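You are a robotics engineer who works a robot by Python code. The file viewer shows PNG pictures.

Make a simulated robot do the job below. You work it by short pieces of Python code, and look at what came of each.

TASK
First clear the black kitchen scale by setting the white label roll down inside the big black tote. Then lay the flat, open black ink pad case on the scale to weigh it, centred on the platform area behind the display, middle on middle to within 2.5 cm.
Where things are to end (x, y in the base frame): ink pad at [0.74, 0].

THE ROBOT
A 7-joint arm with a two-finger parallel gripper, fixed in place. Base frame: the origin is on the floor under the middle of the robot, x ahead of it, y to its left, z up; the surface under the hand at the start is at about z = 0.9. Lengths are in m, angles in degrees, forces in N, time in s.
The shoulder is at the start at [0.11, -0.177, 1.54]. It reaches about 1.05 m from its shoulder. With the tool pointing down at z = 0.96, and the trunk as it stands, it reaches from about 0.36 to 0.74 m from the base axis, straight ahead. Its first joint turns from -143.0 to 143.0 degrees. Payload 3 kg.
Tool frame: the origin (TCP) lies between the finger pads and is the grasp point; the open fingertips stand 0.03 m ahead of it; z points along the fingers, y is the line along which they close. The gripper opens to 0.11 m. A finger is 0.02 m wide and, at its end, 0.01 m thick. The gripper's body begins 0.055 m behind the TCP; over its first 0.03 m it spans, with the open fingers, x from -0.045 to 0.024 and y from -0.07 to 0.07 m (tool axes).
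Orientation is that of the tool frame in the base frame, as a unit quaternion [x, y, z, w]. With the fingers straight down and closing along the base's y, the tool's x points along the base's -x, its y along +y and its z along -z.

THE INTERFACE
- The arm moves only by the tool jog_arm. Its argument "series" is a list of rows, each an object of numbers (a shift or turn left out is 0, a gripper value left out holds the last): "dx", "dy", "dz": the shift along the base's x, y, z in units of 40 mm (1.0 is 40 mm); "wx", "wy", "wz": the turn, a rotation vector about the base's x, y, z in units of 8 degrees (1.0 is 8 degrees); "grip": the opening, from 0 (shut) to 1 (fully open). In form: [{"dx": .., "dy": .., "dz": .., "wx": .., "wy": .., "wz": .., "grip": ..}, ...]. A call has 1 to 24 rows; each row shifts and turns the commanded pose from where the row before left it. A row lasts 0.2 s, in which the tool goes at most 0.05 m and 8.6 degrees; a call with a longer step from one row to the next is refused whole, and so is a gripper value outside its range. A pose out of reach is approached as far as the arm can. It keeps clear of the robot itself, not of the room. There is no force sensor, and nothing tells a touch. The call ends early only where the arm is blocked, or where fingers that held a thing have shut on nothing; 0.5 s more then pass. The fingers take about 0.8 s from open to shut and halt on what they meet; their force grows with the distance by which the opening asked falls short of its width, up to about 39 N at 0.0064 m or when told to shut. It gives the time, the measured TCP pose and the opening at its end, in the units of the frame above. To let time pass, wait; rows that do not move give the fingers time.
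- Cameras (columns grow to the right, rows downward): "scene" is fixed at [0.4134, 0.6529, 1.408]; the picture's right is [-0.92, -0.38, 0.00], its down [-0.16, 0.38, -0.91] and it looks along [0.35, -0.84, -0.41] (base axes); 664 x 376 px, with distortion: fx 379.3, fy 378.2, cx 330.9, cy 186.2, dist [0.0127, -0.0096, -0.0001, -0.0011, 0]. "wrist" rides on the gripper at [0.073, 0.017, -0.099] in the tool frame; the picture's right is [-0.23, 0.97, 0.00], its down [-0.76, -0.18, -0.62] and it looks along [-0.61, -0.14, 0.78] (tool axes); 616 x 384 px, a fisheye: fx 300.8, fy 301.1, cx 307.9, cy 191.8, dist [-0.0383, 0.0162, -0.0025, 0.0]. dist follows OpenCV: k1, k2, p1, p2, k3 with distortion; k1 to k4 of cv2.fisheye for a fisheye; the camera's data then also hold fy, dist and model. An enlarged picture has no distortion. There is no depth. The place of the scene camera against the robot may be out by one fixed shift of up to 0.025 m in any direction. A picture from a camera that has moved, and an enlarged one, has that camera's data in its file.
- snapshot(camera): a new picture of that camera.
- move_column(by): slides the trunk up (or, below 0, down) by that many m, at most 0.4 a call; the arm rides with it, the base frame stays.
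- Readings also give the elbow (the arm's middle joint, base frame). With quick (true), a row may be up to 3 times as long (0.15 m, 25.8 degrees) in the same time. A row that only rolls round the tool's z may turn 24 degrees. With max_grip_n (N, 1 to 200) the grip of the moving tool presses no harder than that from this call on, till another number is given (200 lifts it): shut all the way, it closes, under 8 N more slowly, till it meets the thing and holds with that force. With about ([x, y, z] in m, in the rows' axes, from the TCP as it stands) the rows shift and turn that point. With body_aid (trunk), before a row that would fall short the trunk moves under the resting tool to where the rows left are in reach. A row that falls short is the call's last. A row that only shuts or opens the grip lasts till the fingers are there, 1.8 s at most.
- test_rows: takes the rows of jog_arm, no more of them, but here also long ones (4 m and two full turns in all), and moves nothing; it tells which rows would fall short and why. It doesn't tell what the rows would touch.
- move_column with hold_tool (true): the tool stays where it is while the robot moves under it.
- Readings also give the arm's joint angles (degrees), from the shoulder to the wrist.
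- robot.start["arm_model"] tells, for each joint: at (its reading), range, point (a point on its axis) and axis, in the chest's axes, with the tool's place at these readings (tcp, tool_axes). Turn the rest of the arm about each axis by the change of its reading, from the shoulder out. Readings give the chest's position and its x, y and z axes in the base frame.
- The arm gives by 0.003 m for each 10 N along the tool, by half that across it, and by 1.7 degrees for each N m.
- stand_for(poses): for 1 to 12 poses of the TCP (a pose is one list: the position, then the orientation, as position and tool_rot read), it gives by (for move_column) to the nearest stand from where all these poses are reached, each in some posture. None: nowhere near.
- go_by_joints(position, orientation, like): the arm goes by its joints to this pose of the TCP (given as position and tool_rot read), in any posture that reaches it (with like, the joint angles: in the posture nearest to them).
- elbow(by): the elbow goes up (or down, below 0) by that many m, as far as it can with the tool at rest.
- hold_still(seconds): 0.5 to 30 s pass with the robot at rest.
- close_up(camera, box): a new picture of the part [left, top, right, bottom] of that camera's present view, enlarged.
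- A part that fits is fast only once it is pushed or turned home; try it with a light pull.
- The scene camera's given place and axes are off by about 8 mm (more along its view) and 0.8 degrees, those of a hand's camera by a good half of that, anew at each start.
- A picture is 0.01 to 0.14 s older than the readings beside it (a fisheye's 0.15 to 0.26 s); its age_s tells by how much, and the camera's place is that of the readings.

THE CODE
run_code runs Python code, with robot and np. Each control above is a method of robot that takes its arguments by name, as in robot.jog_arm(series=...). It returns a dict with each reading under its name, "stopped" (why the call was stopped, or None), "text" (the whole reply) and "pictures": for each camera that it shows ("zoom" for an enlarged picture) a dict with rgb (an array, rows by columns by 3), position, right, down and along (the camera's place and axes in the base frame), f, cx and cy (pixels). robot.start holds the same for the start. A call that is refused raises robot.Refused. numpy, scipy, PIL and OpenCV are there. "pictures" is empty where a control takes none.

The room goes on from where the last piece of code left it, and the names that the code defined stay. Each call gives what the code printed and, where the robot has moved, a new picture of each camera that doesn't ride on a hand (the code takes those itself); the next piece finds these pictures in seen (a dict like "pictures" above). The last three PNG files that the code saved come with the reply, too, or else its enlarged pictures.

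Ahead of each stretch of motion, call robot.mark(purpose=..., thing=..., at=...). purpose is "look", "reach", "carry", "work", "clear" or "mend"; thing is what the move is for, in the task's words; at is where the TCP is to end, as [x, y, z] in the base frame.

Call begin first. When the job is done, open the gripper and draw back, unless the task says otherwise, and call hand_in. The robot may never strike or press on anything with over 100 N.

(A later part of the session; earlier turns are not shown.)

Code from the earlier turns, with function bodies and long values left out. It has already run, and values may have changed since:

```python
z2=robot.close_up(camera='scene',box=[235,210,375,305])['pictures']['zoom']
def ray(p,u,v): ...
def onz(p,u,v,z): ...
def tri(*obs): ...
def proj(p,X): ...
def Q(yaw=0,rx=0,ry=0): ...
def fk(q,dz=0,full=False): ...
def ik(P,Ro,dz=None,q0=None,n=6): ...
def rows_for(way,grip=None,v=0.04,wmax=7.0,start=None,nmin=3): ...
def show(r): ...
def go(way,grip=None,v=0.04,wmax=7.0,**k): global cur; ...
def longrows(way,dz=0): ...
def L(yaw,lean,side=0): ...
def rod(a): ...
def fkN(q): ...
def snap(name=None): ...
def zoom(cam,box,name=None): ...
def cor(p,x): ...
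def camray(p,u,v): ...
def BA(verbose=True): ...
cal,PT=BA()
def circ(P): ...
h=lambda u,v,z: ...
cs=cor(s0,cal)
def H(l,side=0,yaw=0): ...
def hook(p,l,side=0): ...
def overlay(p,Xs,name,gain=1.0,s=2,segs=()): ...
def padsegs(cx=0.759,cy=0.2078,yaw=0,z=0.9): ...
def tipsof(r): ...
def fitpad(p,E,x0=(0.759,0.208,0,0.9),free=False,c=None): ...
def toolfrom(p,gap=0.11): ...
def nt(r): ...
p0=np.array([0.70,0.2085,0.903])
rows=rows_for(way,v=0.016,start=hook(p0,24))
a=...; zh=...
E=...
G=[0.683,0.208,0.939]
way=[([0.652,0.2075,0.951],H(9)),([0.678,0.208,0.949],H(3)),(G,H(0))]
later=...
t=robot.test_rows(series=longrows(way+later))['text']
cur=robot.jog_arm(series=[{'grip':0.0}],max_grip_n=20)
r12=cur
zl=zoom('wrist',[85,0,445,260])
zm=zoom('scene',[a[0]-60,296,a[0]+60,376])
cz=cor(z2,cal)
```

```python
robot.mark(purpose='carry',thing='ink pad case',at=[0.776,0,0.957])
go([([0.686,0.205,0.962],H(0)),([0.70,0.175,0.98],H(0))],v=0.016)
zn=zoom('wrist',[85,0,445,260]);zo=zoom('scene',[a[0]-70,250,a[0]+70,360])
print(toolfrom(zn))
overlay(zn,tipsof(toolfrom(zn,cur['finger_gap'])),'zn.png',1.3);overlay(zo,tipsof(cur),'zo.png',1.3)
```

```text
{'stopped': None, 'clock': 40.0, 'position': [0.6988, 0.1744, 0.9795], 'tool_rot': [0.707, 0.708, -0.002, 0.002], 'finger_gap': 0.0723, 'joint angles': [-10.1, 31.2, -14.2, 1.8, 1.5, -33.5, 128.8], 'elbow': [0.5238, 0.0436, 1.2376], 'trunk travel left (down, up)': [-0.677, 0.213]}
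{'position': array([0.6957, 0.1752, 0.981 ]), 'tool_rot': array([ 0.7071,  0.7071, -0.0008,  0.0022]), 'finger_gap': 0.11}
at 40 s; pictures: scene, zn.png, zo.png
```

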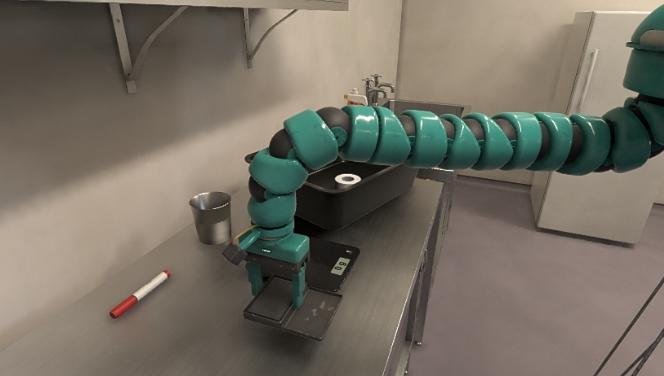

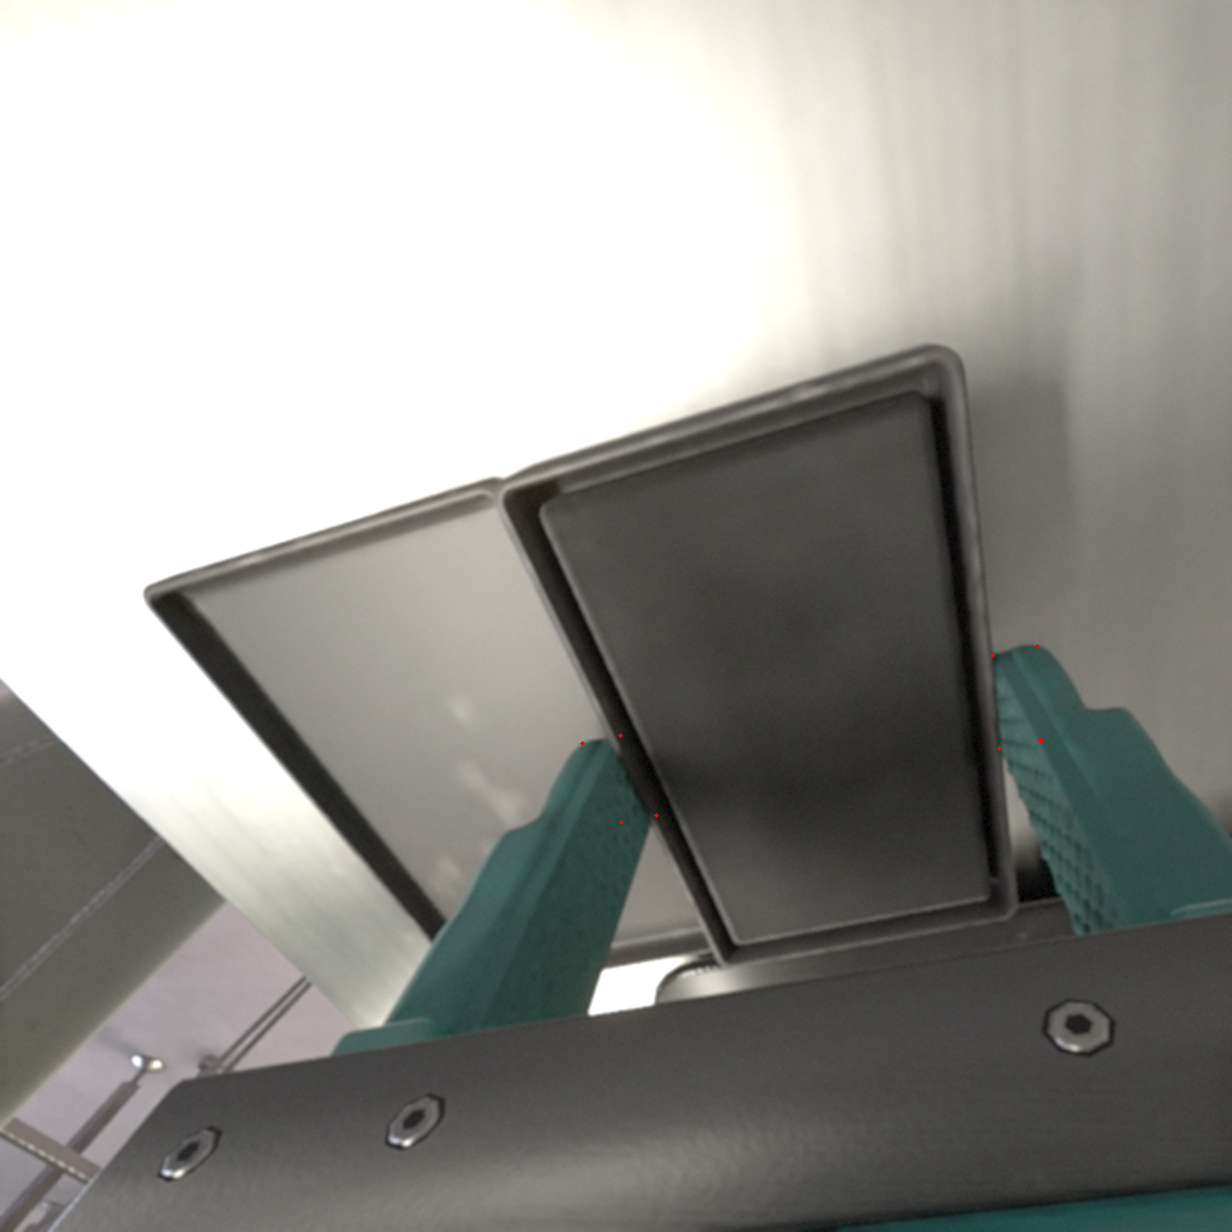

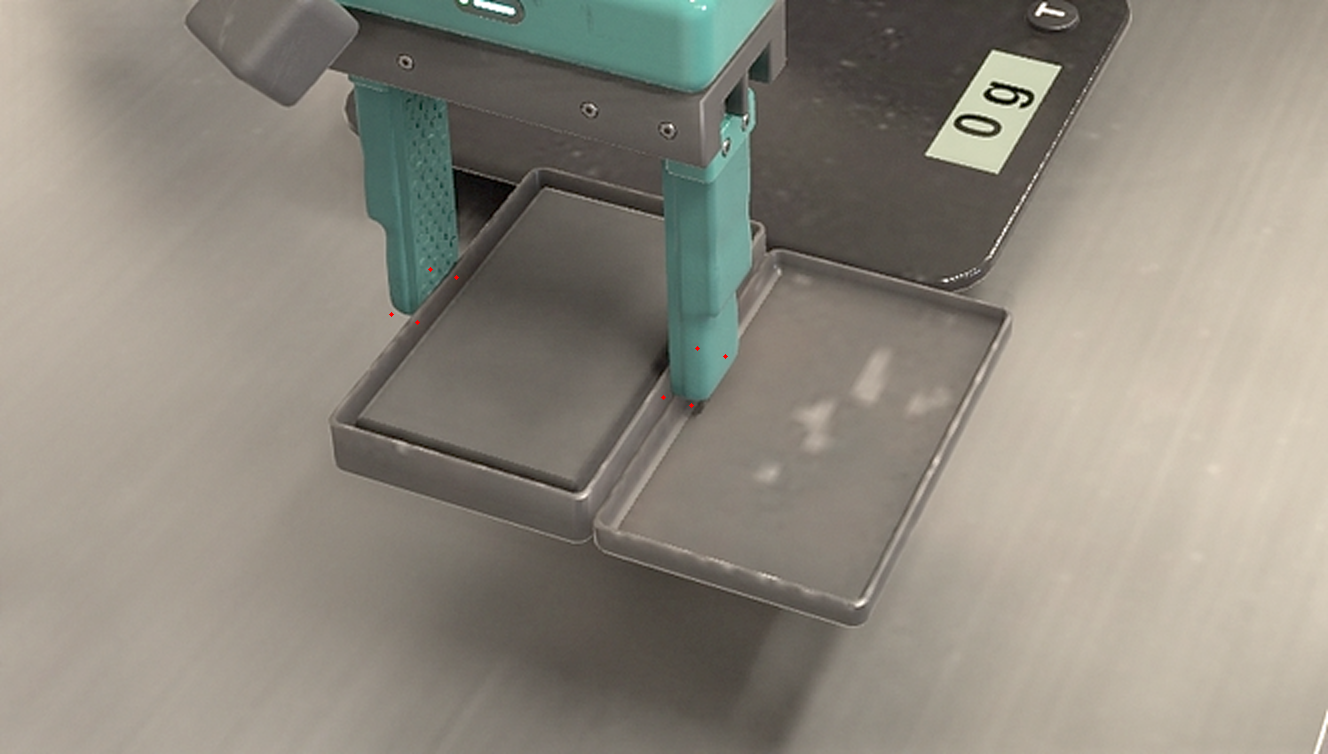

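```python
way=[([0.745,0.085,0.982],H(0)),([0.775,0.005,0.974],H(0)),([0.7775,-0.002,0.963],H(0))]
rows=rows_for(way,v=0.025)+[{'dz':-0.1},{'dz':-0.06}]
t=robot.test_rows(series=rows)['text'];print(len(rows),t)
if t.startswith('every'):
    cur=robot.jog_arm(series=rows);show(cur)
    w13=snap('w13.png');print(toolfrom(w13))
    zp=zoom('scene',[235,210,375,305]);overlay(zp,[[0.74,0,0.9176]],'zp.png',1.2,segs=padsegs(0.74,0,0,0.9176))
```

```text
13 every row is in reach
{'stopped': None, 'clock': 43.0, 'position': [0.7783, 0.0003, 0.9574], 'tool_rot': [0.707, 0.707, 0.001, 0.0], 'finger_gap': 0.0723, 'joint angles': [2.3, 30.8, -11.7, 1.3, 0.9, -32.4, 111.1], 'elbow': [0.5738, -0.0789, 1.2227], 'trunk travel left (down, up)': [-0.677, 0.213]}
{'position': array([ 0.7775, -0.0012,  0.9583]), 'tool_rot': array([0.7065, 0.7077, 0.0023, 0.0018]), 'finger_gap': 0.11}
at 43 s; pictures: scene, w13.png, zp.png
```

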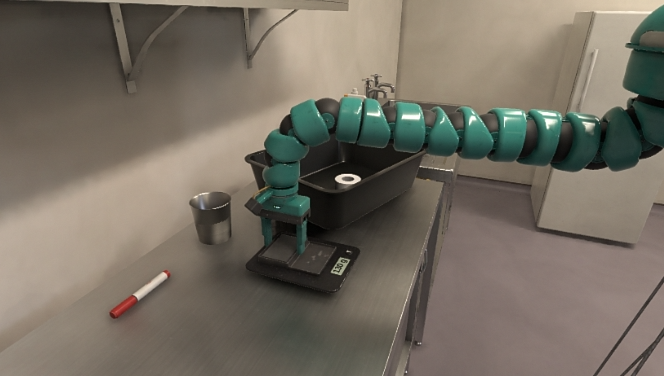

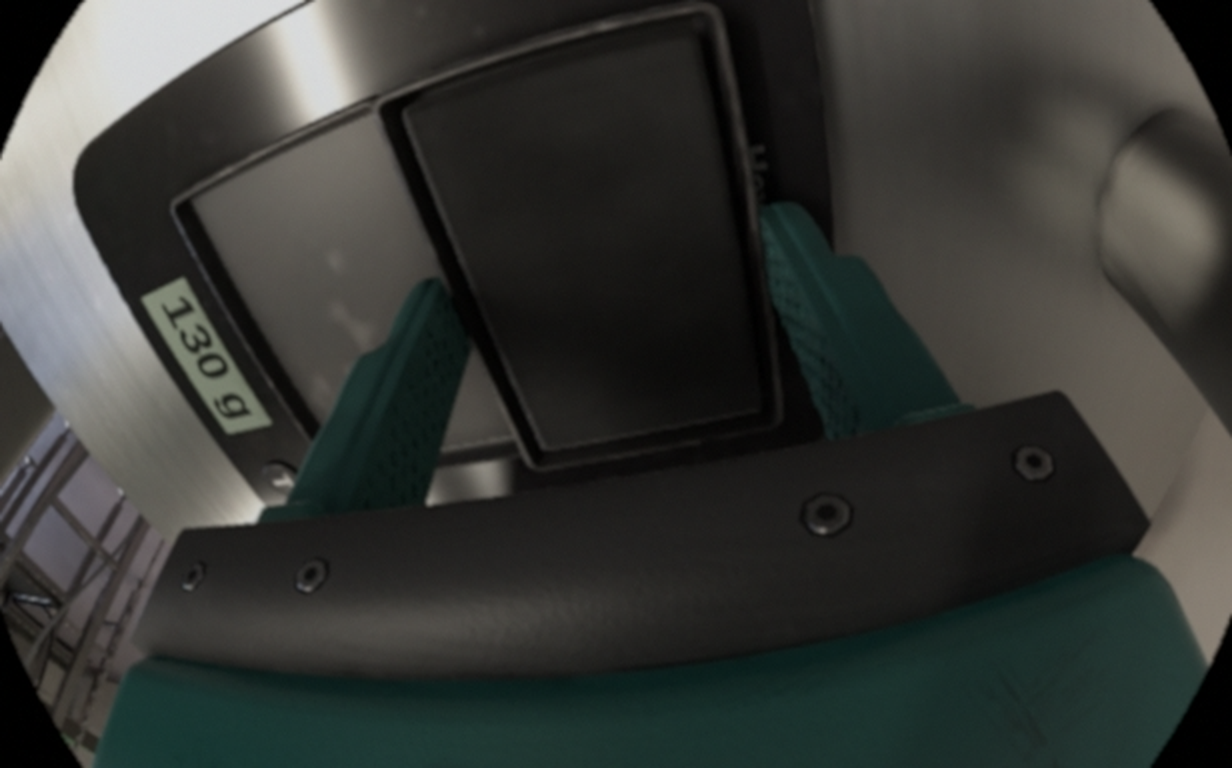

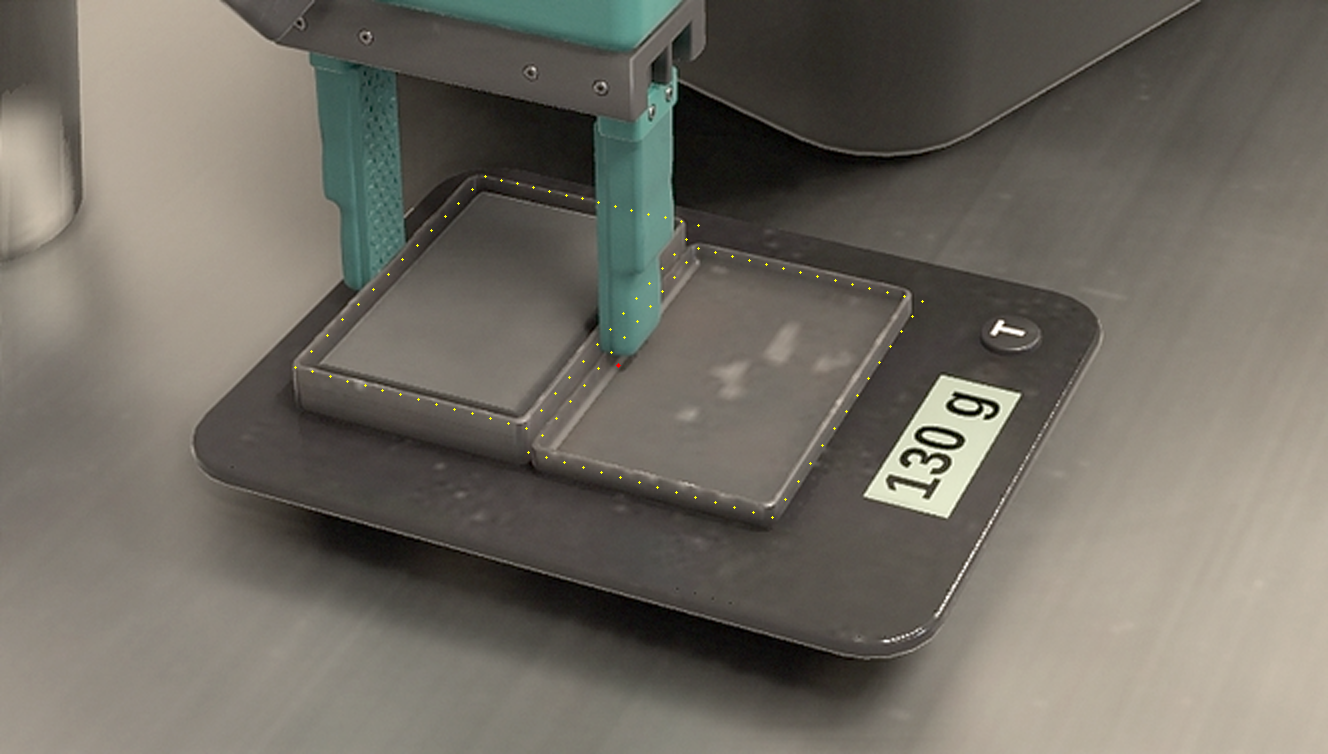

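```python
way=[([0.777,0.0,1.0],H(0)),([0.75,0.02,1.09],H(4))]
rows=[{'grip':1.0}]+rows_for(way,v=0.035)
t=robot.test_rows(series=rows)['text'];print(len(rows),t)
if t.startswith('every'):
    robot.mark(purpose='clear',thing='ink pad case',at=[0.75,0.02,1.09])
    cur=robot.jog_arm(series=rows);show(cur)
    w14=snap();overlay(w14,[[0.74,0,0.9176]],'w14.png',1.2,segs=padsegs(0.74,0,0,0.9176))
    zq=zoom('scene',[235,210,375,305]);overlay(zq,[[0.74,0,0.9176]],'zq.png',1.2,segs=padsegs(0.74,0,0,0.9176))
    zr=zoom('scene',[230,110,450,240],'zr.png')
```

```text
7 every row is in reach
{'stopped': None, 'clock': 45.8, 'position': [0.7474, 0.0185, 1.0907], 'tool_rot': [0.706, 0.707, 0.025, 0.023], 'finger_gap': 0.11, 'joint angles': [17.7, 34.0, -23.2, 4.1, 7.1, -36.9, 121.1], 'elbow': [0.5475, -0.0952, 1.2971], 'trunk travel left (down, up)': [-0.677, 0.213]}
at 46 s; pictures: scene, w14.png, zq.png, zr.png
```

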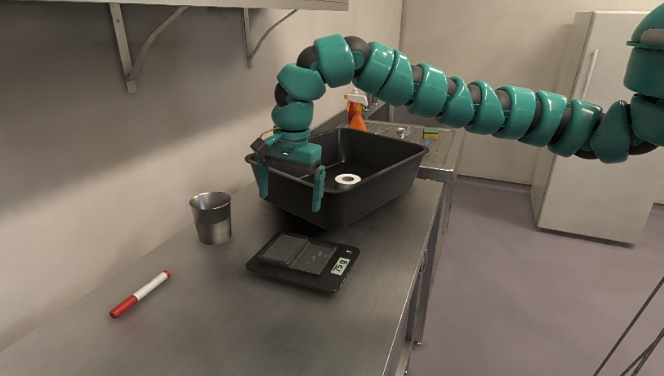

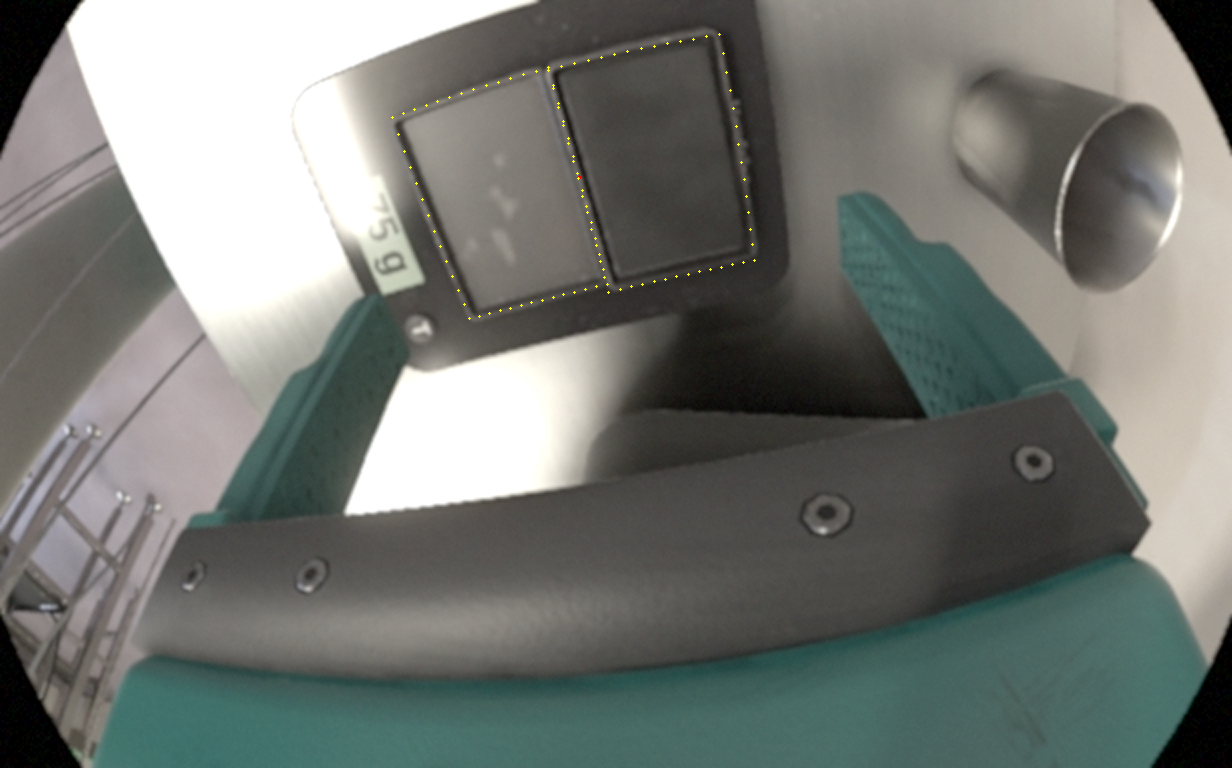

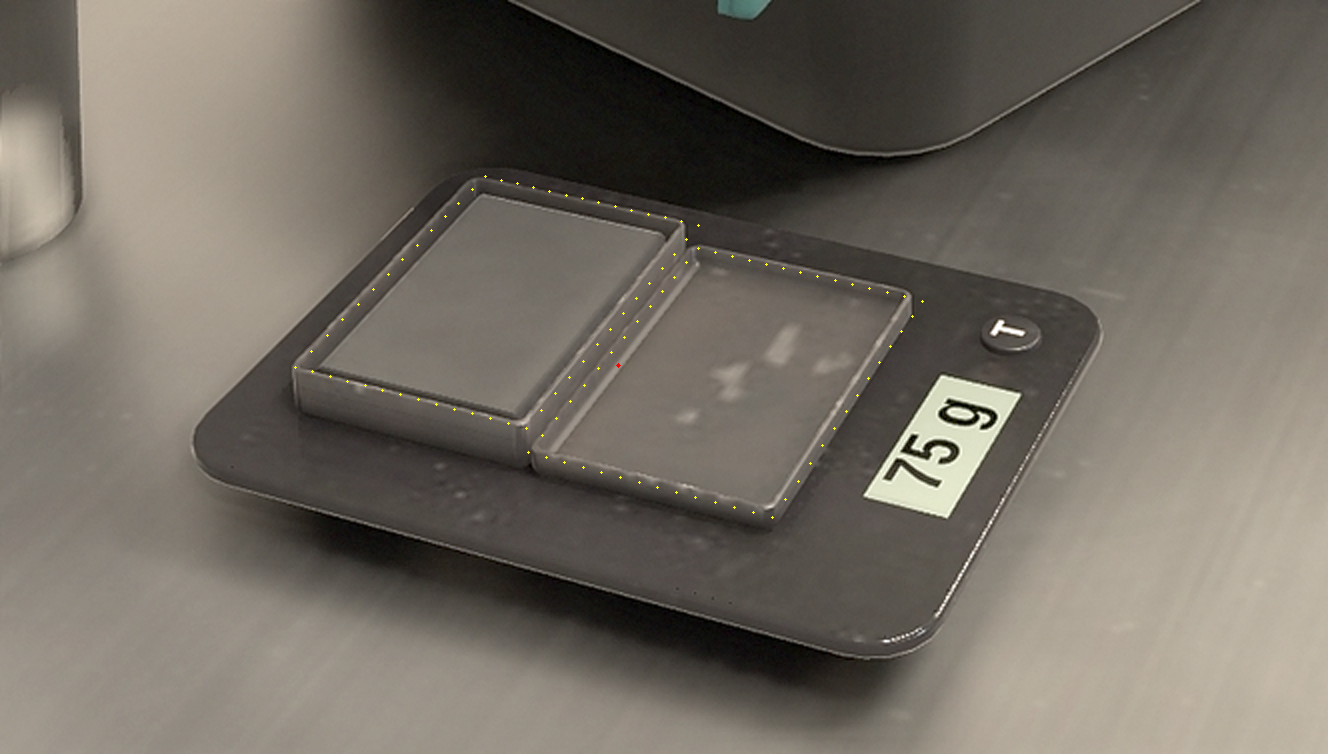

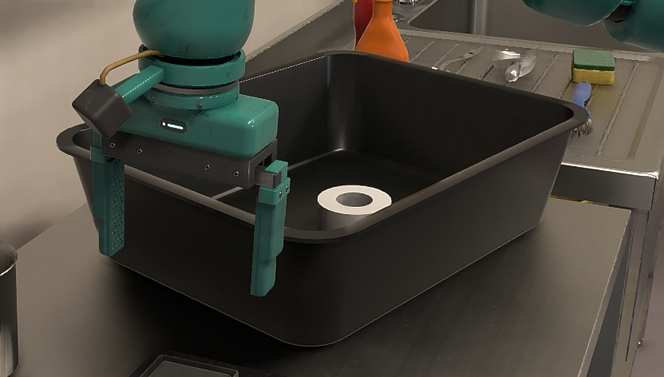

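Request:
hand_in()

```text
Handed in.
```

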